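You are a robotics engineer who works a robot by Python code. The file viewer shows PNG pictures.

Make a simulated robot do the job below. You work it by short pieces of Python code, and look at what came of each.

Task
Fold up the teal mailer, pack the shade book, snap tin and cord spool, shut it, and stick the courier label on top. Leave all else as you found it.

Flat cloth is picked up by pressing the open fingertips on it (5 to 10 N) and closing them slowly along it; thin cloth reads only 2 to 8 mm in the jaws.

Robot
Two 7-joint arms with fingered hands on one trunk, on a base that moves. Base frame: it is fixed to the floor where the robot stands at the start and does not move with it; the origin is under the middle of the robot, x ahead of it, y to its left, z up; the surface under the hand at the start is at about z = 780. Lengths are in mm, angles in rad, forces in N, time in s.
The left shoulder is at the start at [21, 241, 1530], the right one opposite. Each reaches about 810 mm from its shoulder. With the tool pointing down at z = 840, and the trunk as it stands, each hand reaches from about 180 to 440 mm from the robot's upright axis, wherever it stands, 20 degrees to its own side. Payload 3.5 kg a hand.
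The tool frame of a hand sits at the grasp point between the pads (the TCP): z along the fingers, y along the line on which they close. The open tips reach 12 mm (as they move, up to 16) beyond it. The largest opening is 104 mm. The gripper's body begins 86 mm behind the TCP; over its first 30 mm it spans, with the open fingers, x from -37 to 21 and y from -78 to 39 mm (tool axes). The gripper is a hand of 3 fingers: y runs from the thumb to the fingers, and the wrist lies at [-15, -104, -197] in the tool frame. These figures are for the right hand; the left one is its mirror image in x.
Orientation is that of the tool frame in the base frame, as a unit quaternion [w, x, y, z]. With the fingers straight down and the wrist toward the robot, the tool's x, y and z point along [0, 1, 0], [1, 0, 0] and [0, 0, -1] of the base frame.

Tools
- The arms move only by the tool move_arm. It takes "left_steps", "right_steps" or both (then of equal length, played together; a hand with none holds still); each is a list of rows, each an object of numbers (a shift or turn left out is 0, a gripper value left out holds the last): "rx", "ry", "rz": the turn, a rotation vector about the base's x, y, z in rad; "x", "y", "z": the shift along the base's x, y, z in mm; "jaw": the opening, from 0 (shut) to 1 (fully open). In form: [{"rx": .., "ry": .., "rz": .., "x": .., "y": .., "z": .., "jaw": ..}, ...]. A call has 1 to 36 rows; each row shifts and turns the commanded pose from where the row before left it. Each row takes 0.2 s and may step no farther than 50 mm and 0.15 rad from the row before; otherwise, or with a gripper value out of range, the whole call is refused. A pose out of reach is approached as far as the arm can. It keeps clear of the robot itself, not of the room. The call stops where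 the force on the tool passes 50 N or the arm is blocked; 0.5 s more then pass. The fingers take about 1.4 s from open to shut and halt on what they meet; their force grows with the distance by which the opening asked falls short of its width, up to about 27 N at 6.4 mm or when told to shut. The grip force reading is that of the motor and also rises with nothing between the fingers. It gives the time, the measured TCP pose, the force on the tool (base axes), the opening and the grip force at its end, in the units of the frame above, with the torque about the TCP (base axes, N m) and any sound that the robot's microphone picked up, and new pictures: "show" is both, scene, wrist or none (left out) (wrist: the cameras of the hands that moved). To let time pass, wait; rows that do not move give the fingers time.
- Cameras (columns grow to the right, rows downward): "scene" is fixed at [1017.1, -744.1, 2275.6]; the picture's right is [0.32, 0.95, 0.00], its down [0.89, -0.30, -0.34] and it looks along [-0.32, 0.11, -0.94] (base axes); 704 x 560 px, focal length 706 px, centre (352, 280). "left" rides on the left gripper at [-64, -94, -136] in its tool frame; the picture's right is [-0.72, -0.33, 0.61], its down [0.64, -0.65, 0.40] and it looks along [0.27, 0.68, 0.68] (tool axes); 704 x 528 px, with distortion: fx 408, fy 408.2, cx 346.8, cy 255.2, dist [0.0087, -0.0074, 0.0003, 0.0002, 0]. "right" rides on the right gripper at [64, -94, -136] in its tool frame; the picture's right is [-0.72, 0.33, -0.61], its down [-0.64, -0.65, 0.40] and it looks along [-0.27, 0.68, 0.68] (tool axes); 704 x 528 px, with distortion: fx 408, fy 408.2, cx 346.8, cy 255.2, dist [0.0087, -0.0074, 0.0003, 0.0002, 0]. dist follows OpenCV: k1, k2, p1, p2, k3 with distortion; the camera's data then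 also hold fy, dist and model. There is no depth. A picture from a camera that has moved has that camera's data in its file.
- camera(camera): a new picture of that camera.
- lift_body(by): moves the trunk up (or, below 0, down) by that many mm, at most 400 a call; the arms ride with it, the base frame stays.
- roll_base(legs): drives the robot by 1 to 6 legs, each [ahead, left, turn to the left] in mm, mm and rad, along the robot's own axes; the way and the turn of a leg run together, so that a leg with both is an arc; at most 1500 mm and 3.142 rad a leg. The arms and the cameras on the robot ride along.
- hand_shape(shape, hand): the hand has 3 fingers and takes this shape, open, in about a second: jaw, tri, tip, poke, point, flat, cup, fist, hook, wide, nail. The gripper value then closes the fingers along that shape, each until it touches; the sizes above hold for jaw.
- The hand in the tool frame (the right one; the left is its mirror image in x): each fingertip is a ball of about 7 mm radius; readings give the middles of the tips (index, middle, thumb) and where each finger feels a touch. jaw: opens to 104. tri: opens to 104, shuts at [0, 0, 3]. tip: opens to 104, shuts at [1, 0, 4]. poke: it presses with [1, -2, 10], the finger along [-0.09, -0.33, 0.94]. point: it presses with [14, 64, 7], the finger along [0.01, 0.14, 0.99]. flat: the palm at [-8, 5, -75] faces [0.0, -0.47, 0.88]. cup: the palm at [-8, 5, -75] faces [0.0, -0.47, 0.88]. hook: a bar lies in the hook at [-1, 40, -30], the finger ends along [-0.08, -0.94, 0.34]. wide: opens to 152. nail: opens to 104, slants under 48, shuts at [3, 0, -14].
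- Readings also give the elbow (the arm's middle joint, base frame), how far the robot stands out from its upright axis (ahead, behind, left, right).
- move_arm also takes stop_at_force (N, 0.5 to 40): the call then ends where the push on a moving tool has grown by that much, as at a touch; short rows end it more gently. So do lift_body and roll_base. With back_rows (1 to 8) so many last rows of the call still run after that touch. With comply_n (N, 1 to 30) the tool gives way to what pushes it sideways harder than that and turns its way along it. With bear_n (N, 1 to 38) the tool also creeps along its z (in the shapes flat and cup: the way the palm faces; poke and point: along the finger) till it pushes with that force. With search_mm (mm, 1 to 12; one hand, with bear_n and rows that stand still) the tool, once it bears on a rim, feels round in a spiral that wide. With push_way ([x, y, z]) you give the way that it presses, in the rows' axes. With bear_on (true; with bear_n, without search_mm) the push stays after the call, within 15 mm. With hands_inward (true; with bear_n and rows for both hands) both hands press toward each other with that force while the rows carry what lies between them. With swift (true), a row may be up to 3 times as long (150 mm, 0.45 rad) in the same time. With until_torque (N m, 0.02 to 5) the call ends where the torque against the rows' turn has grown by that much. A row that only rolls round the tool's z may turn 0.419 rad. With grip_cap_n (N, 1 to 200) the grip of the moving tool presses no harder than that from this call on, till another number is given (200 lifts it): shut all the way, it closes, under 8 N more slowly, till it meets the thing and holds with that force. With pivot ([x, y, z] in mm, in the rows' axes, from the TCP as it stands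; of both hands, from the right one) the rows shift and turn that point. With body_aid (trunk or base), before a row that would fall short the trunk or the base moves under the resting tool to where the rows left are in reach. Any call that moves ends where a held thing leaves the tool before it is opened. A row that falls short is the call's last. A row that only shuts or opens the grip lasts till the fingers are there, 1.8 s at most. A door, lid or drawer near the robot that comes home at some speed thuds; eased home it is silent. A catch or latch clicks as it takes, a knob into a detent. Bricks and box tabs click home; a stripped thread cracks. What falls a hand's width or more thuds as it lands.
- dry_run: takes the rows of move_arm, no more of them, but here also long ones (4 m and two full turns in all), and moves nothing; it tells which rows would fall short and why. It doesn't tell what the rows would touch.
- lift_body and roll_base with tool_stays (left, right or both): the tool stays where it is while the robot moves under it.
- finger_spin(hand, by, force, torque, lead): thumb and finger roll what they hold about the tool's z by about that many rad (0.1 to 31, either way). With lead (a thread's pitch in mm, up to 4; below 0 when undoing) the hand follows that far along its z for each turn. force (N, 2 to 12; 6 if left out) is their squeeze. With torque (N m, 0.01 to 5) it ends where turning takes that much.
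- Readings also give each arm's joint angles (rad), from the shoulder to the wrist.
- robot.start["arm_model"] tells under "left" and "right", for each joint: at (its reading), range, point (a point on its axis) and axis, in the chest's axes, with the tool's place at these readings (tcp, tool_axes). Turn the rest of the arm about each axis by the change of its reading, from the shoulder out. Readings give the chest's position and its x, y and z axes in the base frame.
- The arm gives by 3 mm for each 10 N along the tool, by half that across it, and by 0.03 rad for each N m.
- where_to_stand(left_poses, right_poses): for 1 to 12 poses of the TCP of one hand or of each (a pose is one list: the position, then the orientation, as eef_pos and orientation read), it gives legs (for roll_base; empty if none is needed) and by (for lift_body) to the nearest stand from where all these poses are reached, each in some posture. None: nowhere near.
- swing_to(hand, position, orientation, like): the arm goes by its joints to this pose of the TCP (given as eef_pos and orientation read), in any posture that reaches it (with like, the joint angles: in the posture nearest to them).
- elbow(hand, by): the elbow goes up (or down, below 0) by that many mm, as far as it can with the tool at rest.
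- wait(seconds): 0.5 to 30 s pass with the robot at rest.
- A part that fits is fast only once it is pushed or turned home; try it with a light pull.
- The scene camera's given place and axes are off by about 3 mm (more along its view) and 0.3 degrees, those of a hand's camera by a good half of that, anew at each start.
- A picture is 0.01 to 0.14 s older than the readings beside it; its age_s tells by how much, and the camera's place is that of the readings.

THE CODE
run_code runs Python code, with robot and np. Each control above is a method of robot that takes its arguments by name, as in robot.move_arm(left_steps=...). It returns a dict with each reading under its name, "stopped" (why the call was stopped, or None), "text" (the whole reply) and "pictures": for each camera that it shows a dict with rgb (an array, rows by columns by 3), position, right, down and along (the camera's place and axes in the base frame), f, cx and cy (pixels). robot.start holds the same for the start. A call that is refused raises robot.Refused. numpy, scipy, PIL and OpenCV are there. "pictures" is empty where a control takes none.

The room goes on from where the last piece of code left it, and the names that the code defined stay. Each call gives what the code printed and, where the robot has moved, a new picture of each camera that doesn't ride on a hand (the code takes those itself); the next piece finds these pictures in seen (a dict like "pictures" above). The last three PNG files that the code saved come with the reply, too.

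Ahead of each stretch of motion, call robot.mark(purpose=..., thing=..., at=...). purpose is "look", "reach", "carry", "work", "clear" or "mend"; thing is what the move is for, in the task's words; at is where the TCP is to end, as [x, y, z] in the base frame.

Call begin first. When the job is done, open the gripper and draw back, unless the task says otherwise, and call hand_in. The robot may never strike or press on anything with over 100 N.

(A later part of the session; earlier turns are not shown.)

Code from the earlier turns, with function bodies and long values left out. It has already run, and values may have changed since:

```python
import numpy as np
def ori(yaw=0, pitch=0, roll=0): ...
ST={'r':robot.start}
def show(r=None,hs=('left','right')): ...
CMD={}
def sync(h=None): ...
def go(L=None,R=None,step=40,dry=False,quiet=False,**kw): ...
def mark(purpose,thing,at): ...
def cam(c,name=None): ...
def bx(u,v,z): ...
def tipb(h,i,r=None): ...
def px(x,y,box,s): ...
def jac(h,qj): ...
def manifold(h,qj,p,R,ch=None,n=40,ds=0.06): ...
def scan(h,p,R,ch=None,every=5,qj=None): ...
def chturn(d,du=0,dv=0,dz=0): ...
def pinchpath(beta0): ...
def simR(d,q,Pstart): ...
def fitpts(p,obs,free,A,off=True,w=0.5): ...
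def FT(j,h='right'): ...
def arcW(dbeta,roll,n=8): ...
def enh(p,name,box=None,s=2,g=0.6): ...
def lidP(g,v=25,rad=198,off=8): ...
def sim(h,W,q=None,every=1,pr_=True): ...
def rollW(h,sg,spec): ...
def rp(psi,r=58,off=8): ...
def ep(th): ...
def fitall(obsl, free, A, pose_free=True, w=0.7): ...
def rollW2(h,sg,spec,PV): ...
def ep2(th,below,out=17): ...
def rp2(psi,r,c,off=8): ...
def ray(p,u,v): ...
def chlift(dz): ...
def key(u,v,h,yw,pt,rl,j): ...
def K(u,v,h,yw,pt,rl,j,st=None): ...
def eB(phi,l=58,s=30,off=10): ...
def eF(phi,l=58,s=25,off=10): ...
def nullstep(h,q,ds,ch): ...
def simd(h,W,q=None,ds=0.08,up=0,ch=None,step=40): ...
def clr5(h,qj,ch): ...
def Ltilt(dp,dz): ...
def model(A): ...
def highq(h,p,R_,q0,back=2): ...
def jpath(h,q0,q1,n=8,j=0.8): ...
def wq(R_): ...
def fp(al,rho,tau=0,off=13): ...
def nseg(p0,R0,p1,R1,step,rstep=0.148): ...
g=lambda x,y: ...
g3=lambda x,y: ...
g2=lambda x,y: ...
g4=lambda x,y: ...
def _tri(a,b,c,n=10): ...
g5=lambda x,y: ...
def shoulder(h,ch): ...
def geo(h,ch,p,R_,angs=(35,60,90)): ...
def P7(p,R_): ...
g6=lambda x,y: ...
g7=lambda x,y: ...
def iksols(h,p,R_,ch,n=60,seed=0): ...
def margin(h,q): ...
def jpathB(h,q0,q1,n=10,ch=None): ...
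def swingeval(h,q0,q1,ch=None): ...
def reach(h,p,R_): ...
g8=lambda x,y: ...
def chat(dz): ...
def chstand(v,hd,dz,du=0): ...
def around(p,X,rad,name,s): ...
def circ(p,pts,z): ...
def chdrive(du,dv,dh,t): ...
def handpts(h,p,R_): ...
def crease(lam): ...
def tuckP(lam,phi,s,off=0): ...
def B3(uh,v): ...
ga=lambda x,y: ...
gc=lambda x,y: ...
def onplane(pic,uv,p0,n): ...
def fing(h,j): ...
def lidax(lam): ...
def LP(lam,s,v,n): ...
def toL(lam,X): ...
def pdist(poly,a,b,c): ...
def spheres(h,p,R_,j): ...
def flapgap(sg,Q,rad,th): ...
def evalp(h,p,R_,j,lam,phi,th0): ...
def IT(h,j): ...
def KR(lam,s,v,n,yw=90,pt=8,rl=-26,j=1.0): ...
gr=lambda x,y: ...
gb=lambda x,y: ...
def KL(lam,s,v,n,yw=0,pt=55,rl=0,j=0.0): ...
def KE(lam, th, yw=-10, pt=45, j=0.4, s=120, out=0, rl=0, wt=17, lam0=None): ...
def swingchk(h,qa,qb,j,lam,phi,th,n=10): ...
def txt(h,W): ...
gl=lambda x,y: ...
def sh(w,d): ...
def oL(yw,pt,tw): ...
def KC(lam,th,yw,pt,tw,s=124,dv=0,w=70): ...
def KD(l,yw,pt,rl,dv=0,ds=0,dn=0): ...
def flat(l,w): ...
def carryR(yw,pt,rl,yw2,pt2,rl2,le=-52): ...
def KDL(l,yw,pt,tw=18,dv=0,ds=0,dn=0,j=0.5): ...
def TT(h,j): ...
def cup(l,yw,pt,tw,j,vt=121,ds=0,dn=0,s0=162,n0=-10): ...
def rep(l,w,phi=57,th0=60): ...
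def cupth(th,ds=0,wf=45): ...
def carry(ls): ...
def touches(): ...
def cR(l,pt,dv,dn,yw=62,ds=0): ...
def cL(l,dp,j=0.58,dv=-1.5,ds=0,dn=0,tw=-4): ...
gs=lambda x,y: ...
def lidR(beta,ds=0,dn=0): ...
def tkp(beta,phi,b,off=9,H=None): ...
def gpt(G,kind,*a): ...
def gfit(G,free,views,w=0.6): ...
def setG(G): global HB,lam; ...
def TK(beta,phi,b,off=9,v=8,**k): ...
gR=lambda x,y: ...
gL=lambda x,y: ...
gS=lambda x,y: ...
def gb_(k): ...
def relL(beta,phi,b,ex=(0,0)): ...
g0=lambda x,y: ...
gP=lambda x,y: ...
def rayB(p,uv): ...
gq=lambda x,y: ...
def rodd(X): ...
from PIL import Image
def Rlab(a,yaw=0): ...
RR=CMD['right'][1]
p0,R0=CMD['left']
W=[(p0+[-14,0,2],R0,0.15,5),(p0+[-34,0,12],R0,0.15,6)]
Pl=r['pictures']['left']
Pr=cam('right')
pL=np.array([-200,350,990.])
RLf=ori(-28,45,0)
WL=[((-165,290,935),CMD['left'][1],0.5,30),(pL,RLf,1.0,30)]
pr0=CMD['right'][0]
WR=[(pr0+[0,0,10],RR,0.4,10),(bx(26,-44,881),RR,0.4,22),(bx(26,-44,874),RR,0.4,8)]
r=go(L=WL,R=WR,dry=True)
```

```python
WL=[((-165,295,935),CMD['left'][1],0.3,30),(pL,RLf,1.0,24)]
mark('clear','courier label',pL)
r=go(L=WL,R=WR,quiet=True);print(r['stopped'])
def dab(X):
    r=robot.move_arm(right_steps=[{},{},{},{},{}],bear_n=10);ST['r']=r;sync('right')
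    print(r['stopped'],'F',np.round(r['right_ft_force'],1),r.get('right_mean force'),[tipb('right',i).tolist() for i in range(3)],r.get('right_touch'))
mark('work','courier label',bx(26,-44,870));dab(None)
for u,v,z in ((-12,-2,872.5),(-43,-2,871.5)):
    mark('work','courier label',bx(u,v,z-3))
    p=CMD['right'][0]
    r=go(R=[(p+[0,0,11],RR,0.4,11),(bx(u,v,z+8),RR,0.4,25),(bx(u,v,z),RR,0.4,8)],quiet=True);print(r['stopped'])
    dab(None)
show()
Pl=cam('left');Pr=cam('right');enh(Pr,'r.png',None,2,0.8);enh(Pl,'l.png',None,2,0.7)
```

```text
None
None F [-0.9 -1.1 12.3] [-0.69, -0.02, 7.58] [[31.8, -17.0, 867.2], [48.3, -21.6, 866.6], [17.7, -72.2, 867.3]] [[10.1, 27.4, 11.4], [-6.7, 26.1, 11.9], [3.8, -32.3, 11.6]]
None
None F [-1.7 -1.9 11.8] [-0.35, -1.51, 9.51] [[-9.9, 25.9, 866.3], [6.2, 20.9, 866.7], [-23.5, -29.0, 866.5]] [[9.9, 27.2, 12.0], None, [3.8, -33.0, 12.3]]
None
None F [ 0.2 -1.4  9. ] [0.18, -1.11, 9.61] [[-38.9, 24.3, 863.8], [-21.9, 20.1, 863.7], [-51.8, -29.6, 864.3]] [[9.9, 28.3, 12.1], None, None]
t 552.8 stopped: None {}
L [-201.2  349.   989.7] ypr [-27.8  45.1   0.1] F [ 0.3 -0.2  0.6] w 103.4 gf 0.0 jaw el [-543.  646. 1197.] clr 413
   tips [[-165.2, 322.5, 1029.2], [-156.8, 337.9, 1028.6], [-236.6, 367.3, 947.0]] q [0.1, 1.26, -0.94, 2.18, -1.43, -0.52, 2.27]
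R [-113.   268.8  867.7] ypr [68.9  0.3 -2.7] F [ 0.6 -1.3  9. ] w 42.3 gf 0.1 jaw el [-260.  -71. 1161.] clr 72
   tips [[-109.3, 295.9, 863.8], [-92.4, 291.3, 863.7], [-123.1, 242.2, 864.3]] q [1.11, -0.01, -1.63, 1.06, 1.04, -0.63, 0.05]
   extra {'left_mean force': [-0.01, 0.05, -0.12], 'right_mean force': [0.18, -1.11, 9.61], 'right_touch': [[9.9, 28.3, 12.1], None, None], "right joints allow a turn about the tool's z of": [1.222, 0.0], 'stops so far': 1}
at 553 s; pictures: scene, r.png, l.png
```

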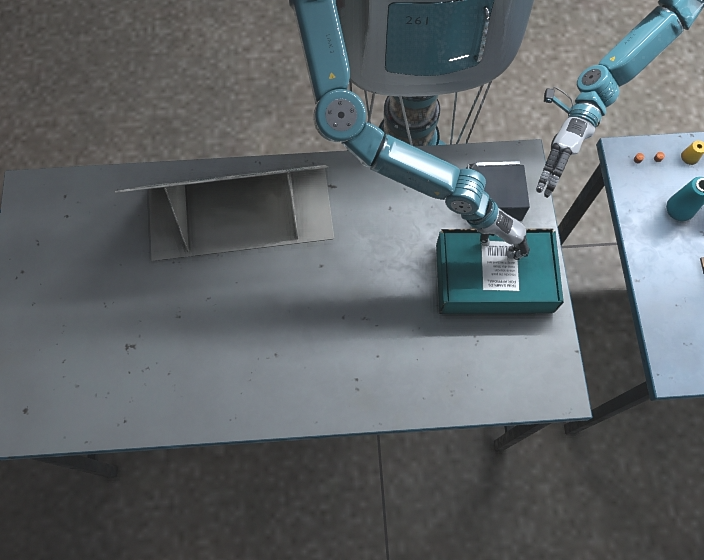

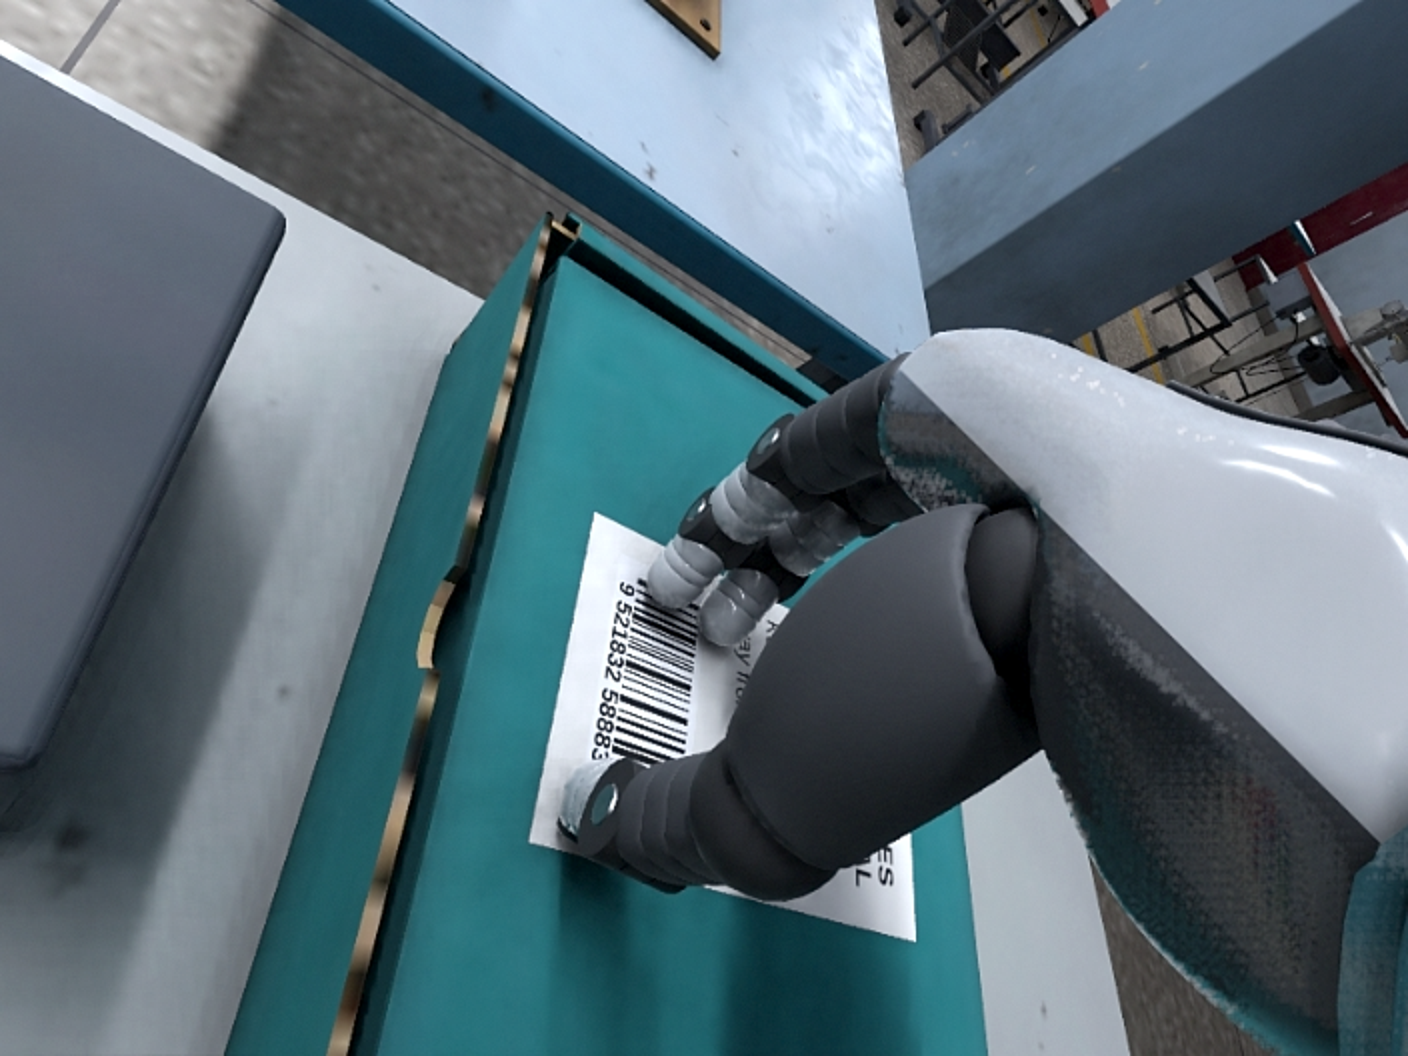

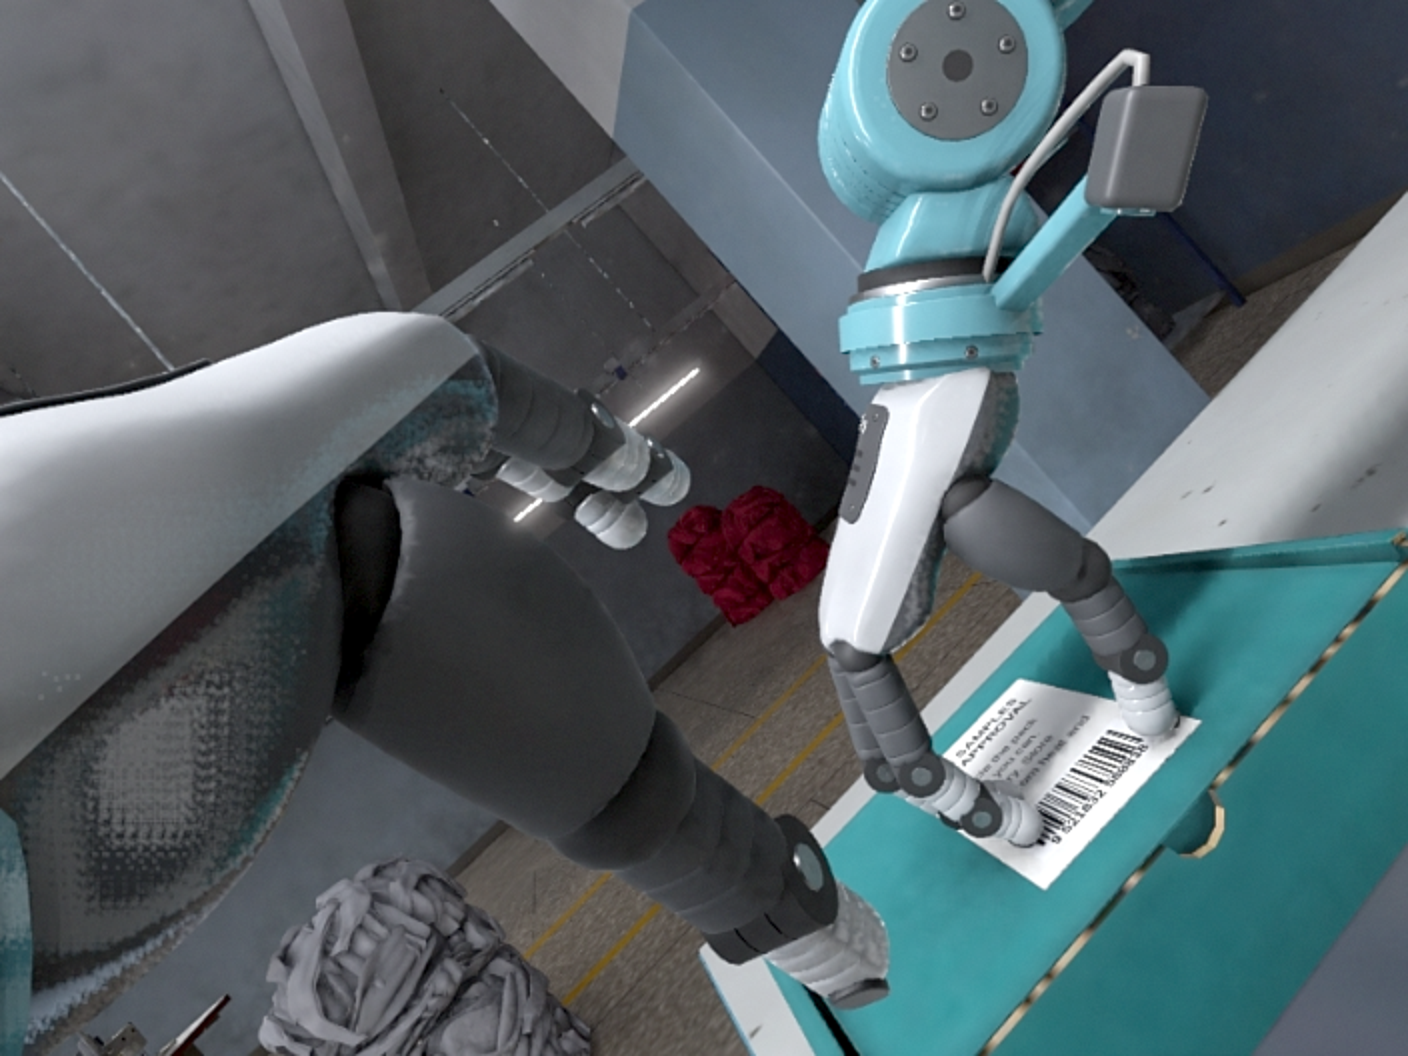

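```python
p=CMD['right'][0]
WR=[(p+[0,0,18],RR,0.4,18),(p+[2,-25,75],RR,1.0,30),((-100,150,1020),RR,1.0,35)]
r=go(R=WR,dry=True);simd('right',WR,ds=0.08);sim('right',WR)
```

```text
right pred clr [76, 80, 86, 95, 103, 114, 126, 140] maxerr 0 elbow [-239. -210. 1235.] q [ 1.36  0.46 -1.51  1.68  1.21 -0.89  0.11] sh-wr 430
8 rows; every row is in reach
right fingertips at the last pose, as now bent (base frame): [[549.0, -349.0, 1012.0], [563.0, -359.0, 1013.0], [519.0, -396.0, 1013.0]]
clr,elz,wr_u,err [(70, 1157, -146, 0), (68, 1157, -145, 0), (67, 1157, -145, 0), (68, 1156, -144, 0), (68, 1155, -141, 0), (69, 1154, -139, 0), (71, 1154, -136, 0), (73, 1154, -133, 0)] [ 1.02  0.37 -1.06  1.68  1.01 -1.2  -0.07]
0 [-42.  -3. 104.] camB [-213.  206. 1018.] el [-255.  -76. 1164.] toOther 200 sw 522 clr 76 e 0 [ 1.13  0.01 -1.62  1.12  1.03 -0.67  0.1 ]
1 [-41. -11. 123.] camB [-212.  198. 1037.] el [-249.  -90. 1173.] toOther 207 sw 509 clr 80 e 0 [ 1.17  0.06 -1.61  1.21  1.02 -0.71  0.13]
2 [-41. -19. 142.] camB [-212.  189. 1056.] el [-244. -103. 1182.] toOther 215 sw 498 clr 86 e 0 [ 1.2   0.1  -1.6   1.29  1.03 -0.75  0.16]
3 [-40. -28. 161.] camB [-211.  181. 1075.] el [-239. -115. 1191.] toOther 225 sw 487 clr 95 e 0 [ 1.23  0.14 -1.59  1.36  1.04 -0.78  0.18]
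4 [-37. -51. 181.] camB [-208.  157. 1094.] el [-236. -141. 1201.] toOther 251 sw 470 clr 103 e 0 [ 1.26  0.22 -1.57  1.46  1.07 -0.81  0.18]
5 [-33. -75. 200.] camB [-206.  134. 1114.] el [-235. -165. 1212.] toOther 267 sw 455 clr 114 e 0 [ 1.29  0.31 -1.55  1.55  1.1  -0.84  0.17]
6 [-30. -98. 219.] camB [-203.  111. 1133.] el [-236. -188. 1223.] toOther 283 sw 442 clr 126 e 0 [ 1.32  0.38 -1.53  1.62  1.15 -0.86  0.14]
7 [ -27. -121.  239.] camB [-200.   87. 1152.] el [-239. -210. 1235.] toOther 301 sw 430 clr 140 e 0 [ 1.36  0.46 -1.51  1.68  1.21 -0.89  0.11]
at 553 s; pictures: scene
```

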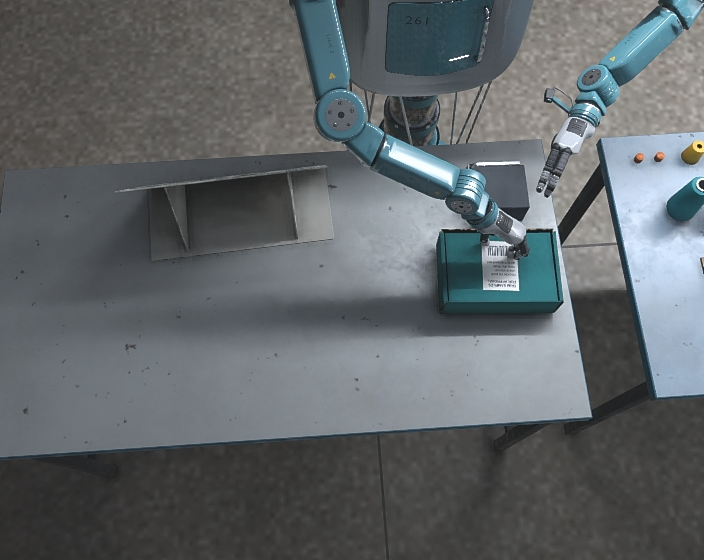

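```python
mark('clear','teal mailer',(-100,150,1020))
r=go(R=WR)
r=robot.wait(seconds=2);ST['r']=r;show(r)
Ps=cam('scene');Pl=cam('left');Pr=cam('right')
enh(Pr,'r.png',None,2,0.8);enh(Pl,'l.png',None,2,0.7)
a=robot.start['pictures']['scene']['rgb'];b=Ps['rgb']
Image.fromarray(np.vstack([a[60:480],b[60:480]])).resize((1056,1260),Image.BICUBIC).save('s.png')
```

```text
t 555.0 stopped: None {}
R [-100.   149.7 1015.7] ypr [68.4  0.1 -2.8] F [-0.1  0.5  0.5] w 97.2 gf 0.1 jaw el [-238. -209. 1236.] clr 137
   tips [[-84.6, 204.0, 1011.9], [-67.2, 200.8, 1011.9], [-122.5, 94.3, 1014.6]] q [1.35, 0.46, -1.51, 1.69, 1.19, -0.89, 0.12]
   extra {"right joints allow a turn about the tool's z of": [2.967, -1.745], 'stops so far': 1}
t 557.1 stopped: None {}
L [-200.7  349.3  989.5] ypr [-27.8  45.1   0.1] F [ 0.5 -0.4  0.3] w 103.4 gf 0.1 jaw el [-543.  646. 1197.] clr 414
   tips [[-164.8, 322.9, 1029.0], [-156.3, 338.2, 1028.4], [-236.2, 367.6, 946.8]] q [0.1, 1.26, -0.94, 2.18, -1.43, -0.52, 2.27]
R [-100.3  149.8 1015.3] ypr [68.4  0.1 -2.8] F [-0.2  0.4 -0.1] w 97.2 gf 0.1 jaw el [-237. -210. 1234.] clr 137
   tips [[-84.9, 204.1, 1011.5], [-67.6, 200.9, 1011.5], [-122.8, 94.4, 1014.2]] q [1.35, 0.46, -1.51, 1.69, 1.19, -0.89, 0.12]
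   extra {'left_mean force': [-0.13, 0.12, -0.08], 'right_mean force': [0.02, -0.16, -0.16], 'stops so far': 1}
at 558 s; pictures: scene, r.png, l.png, s.png
```

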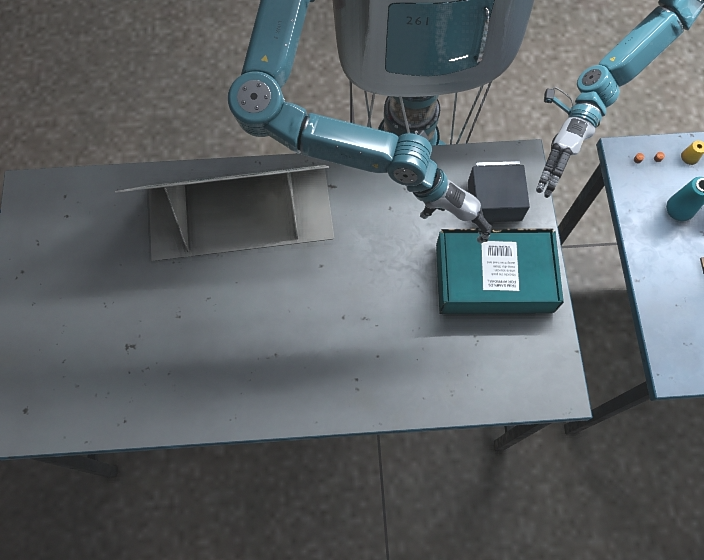

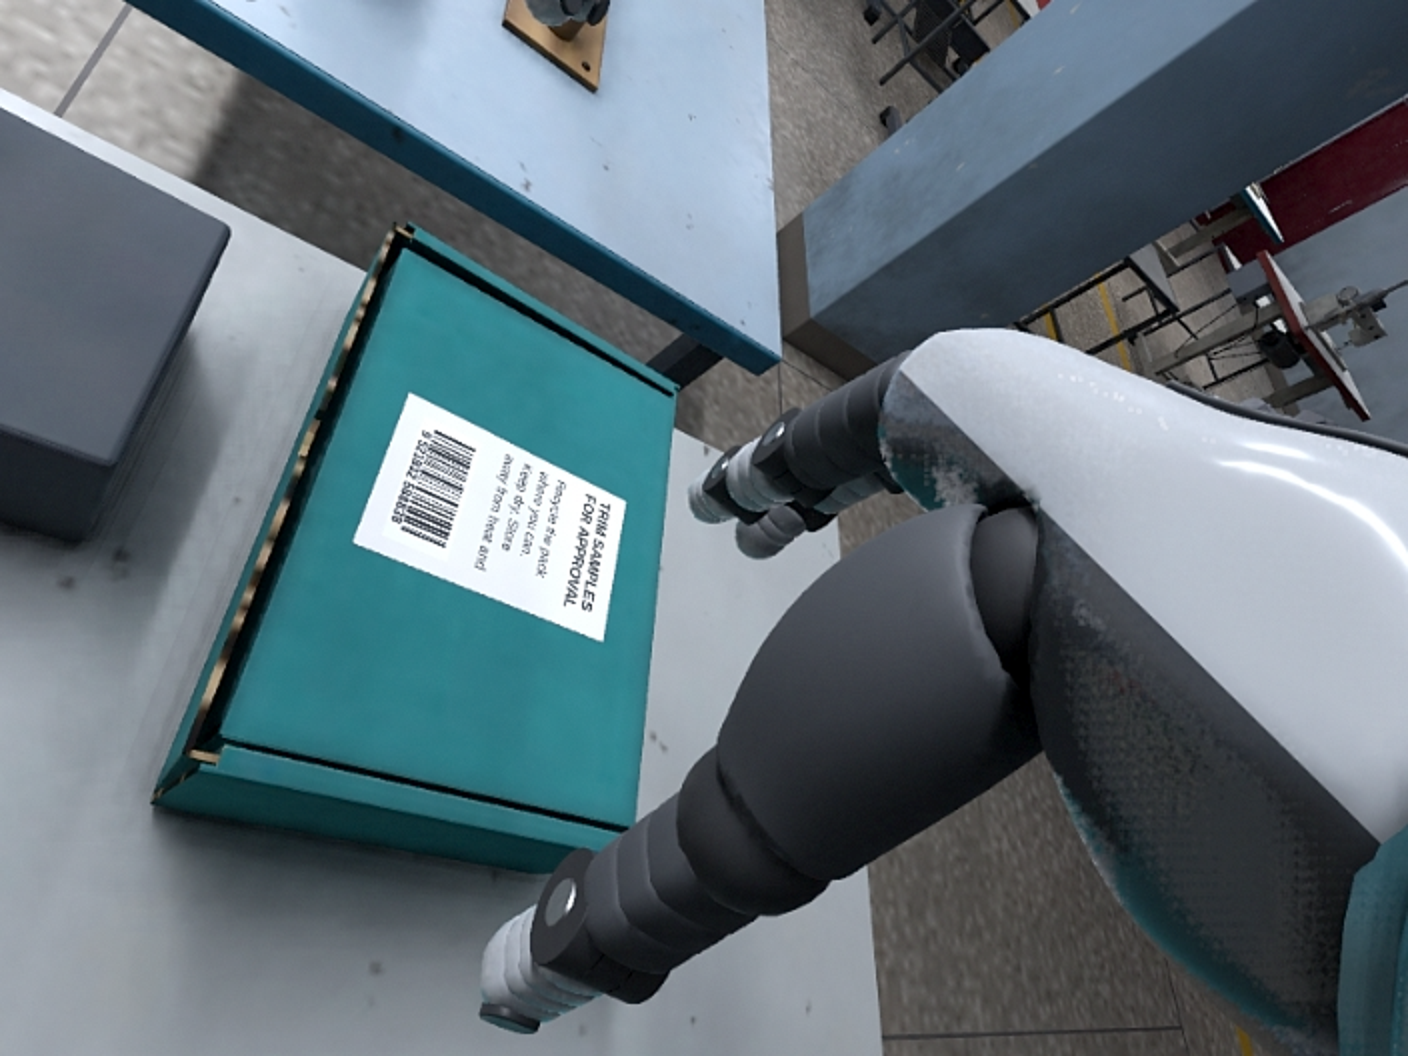

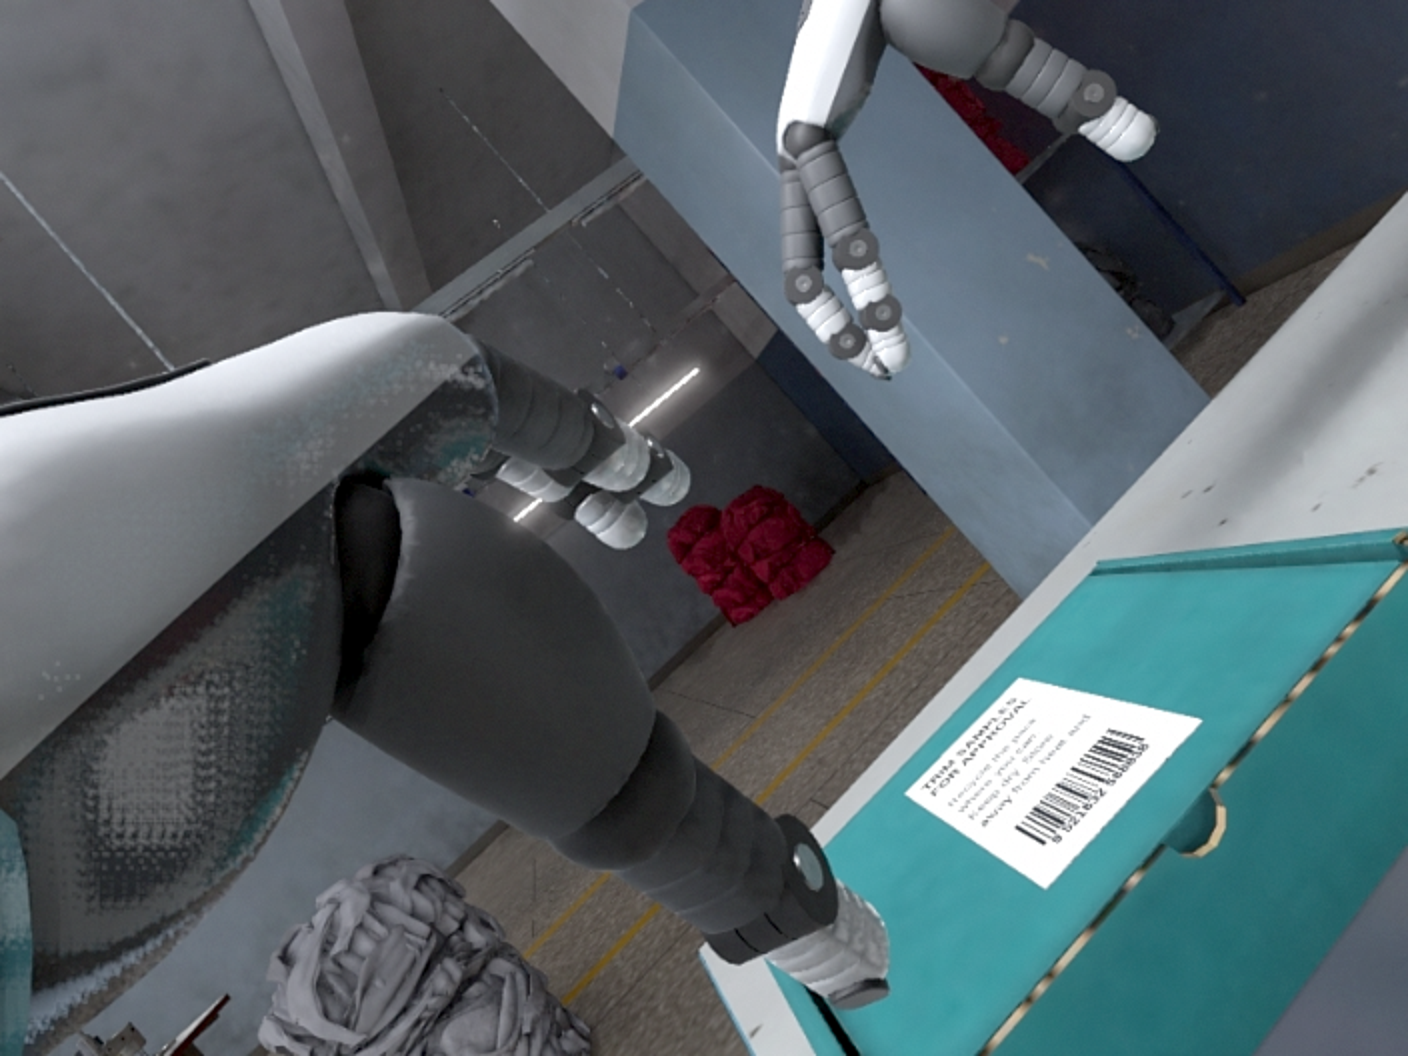

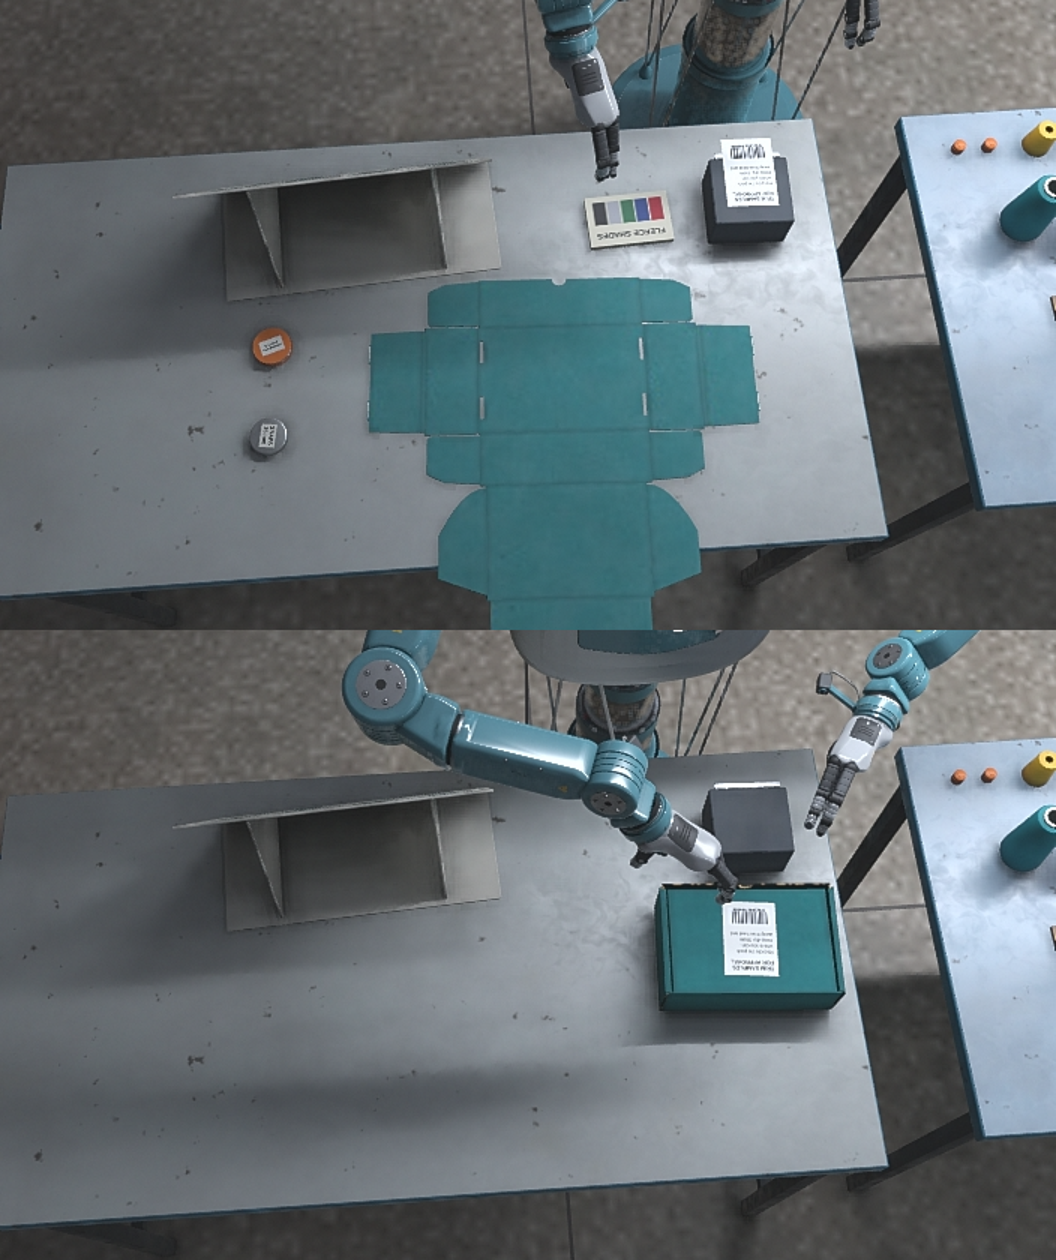

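Request:
hand_in()

```text
Handed in.
```

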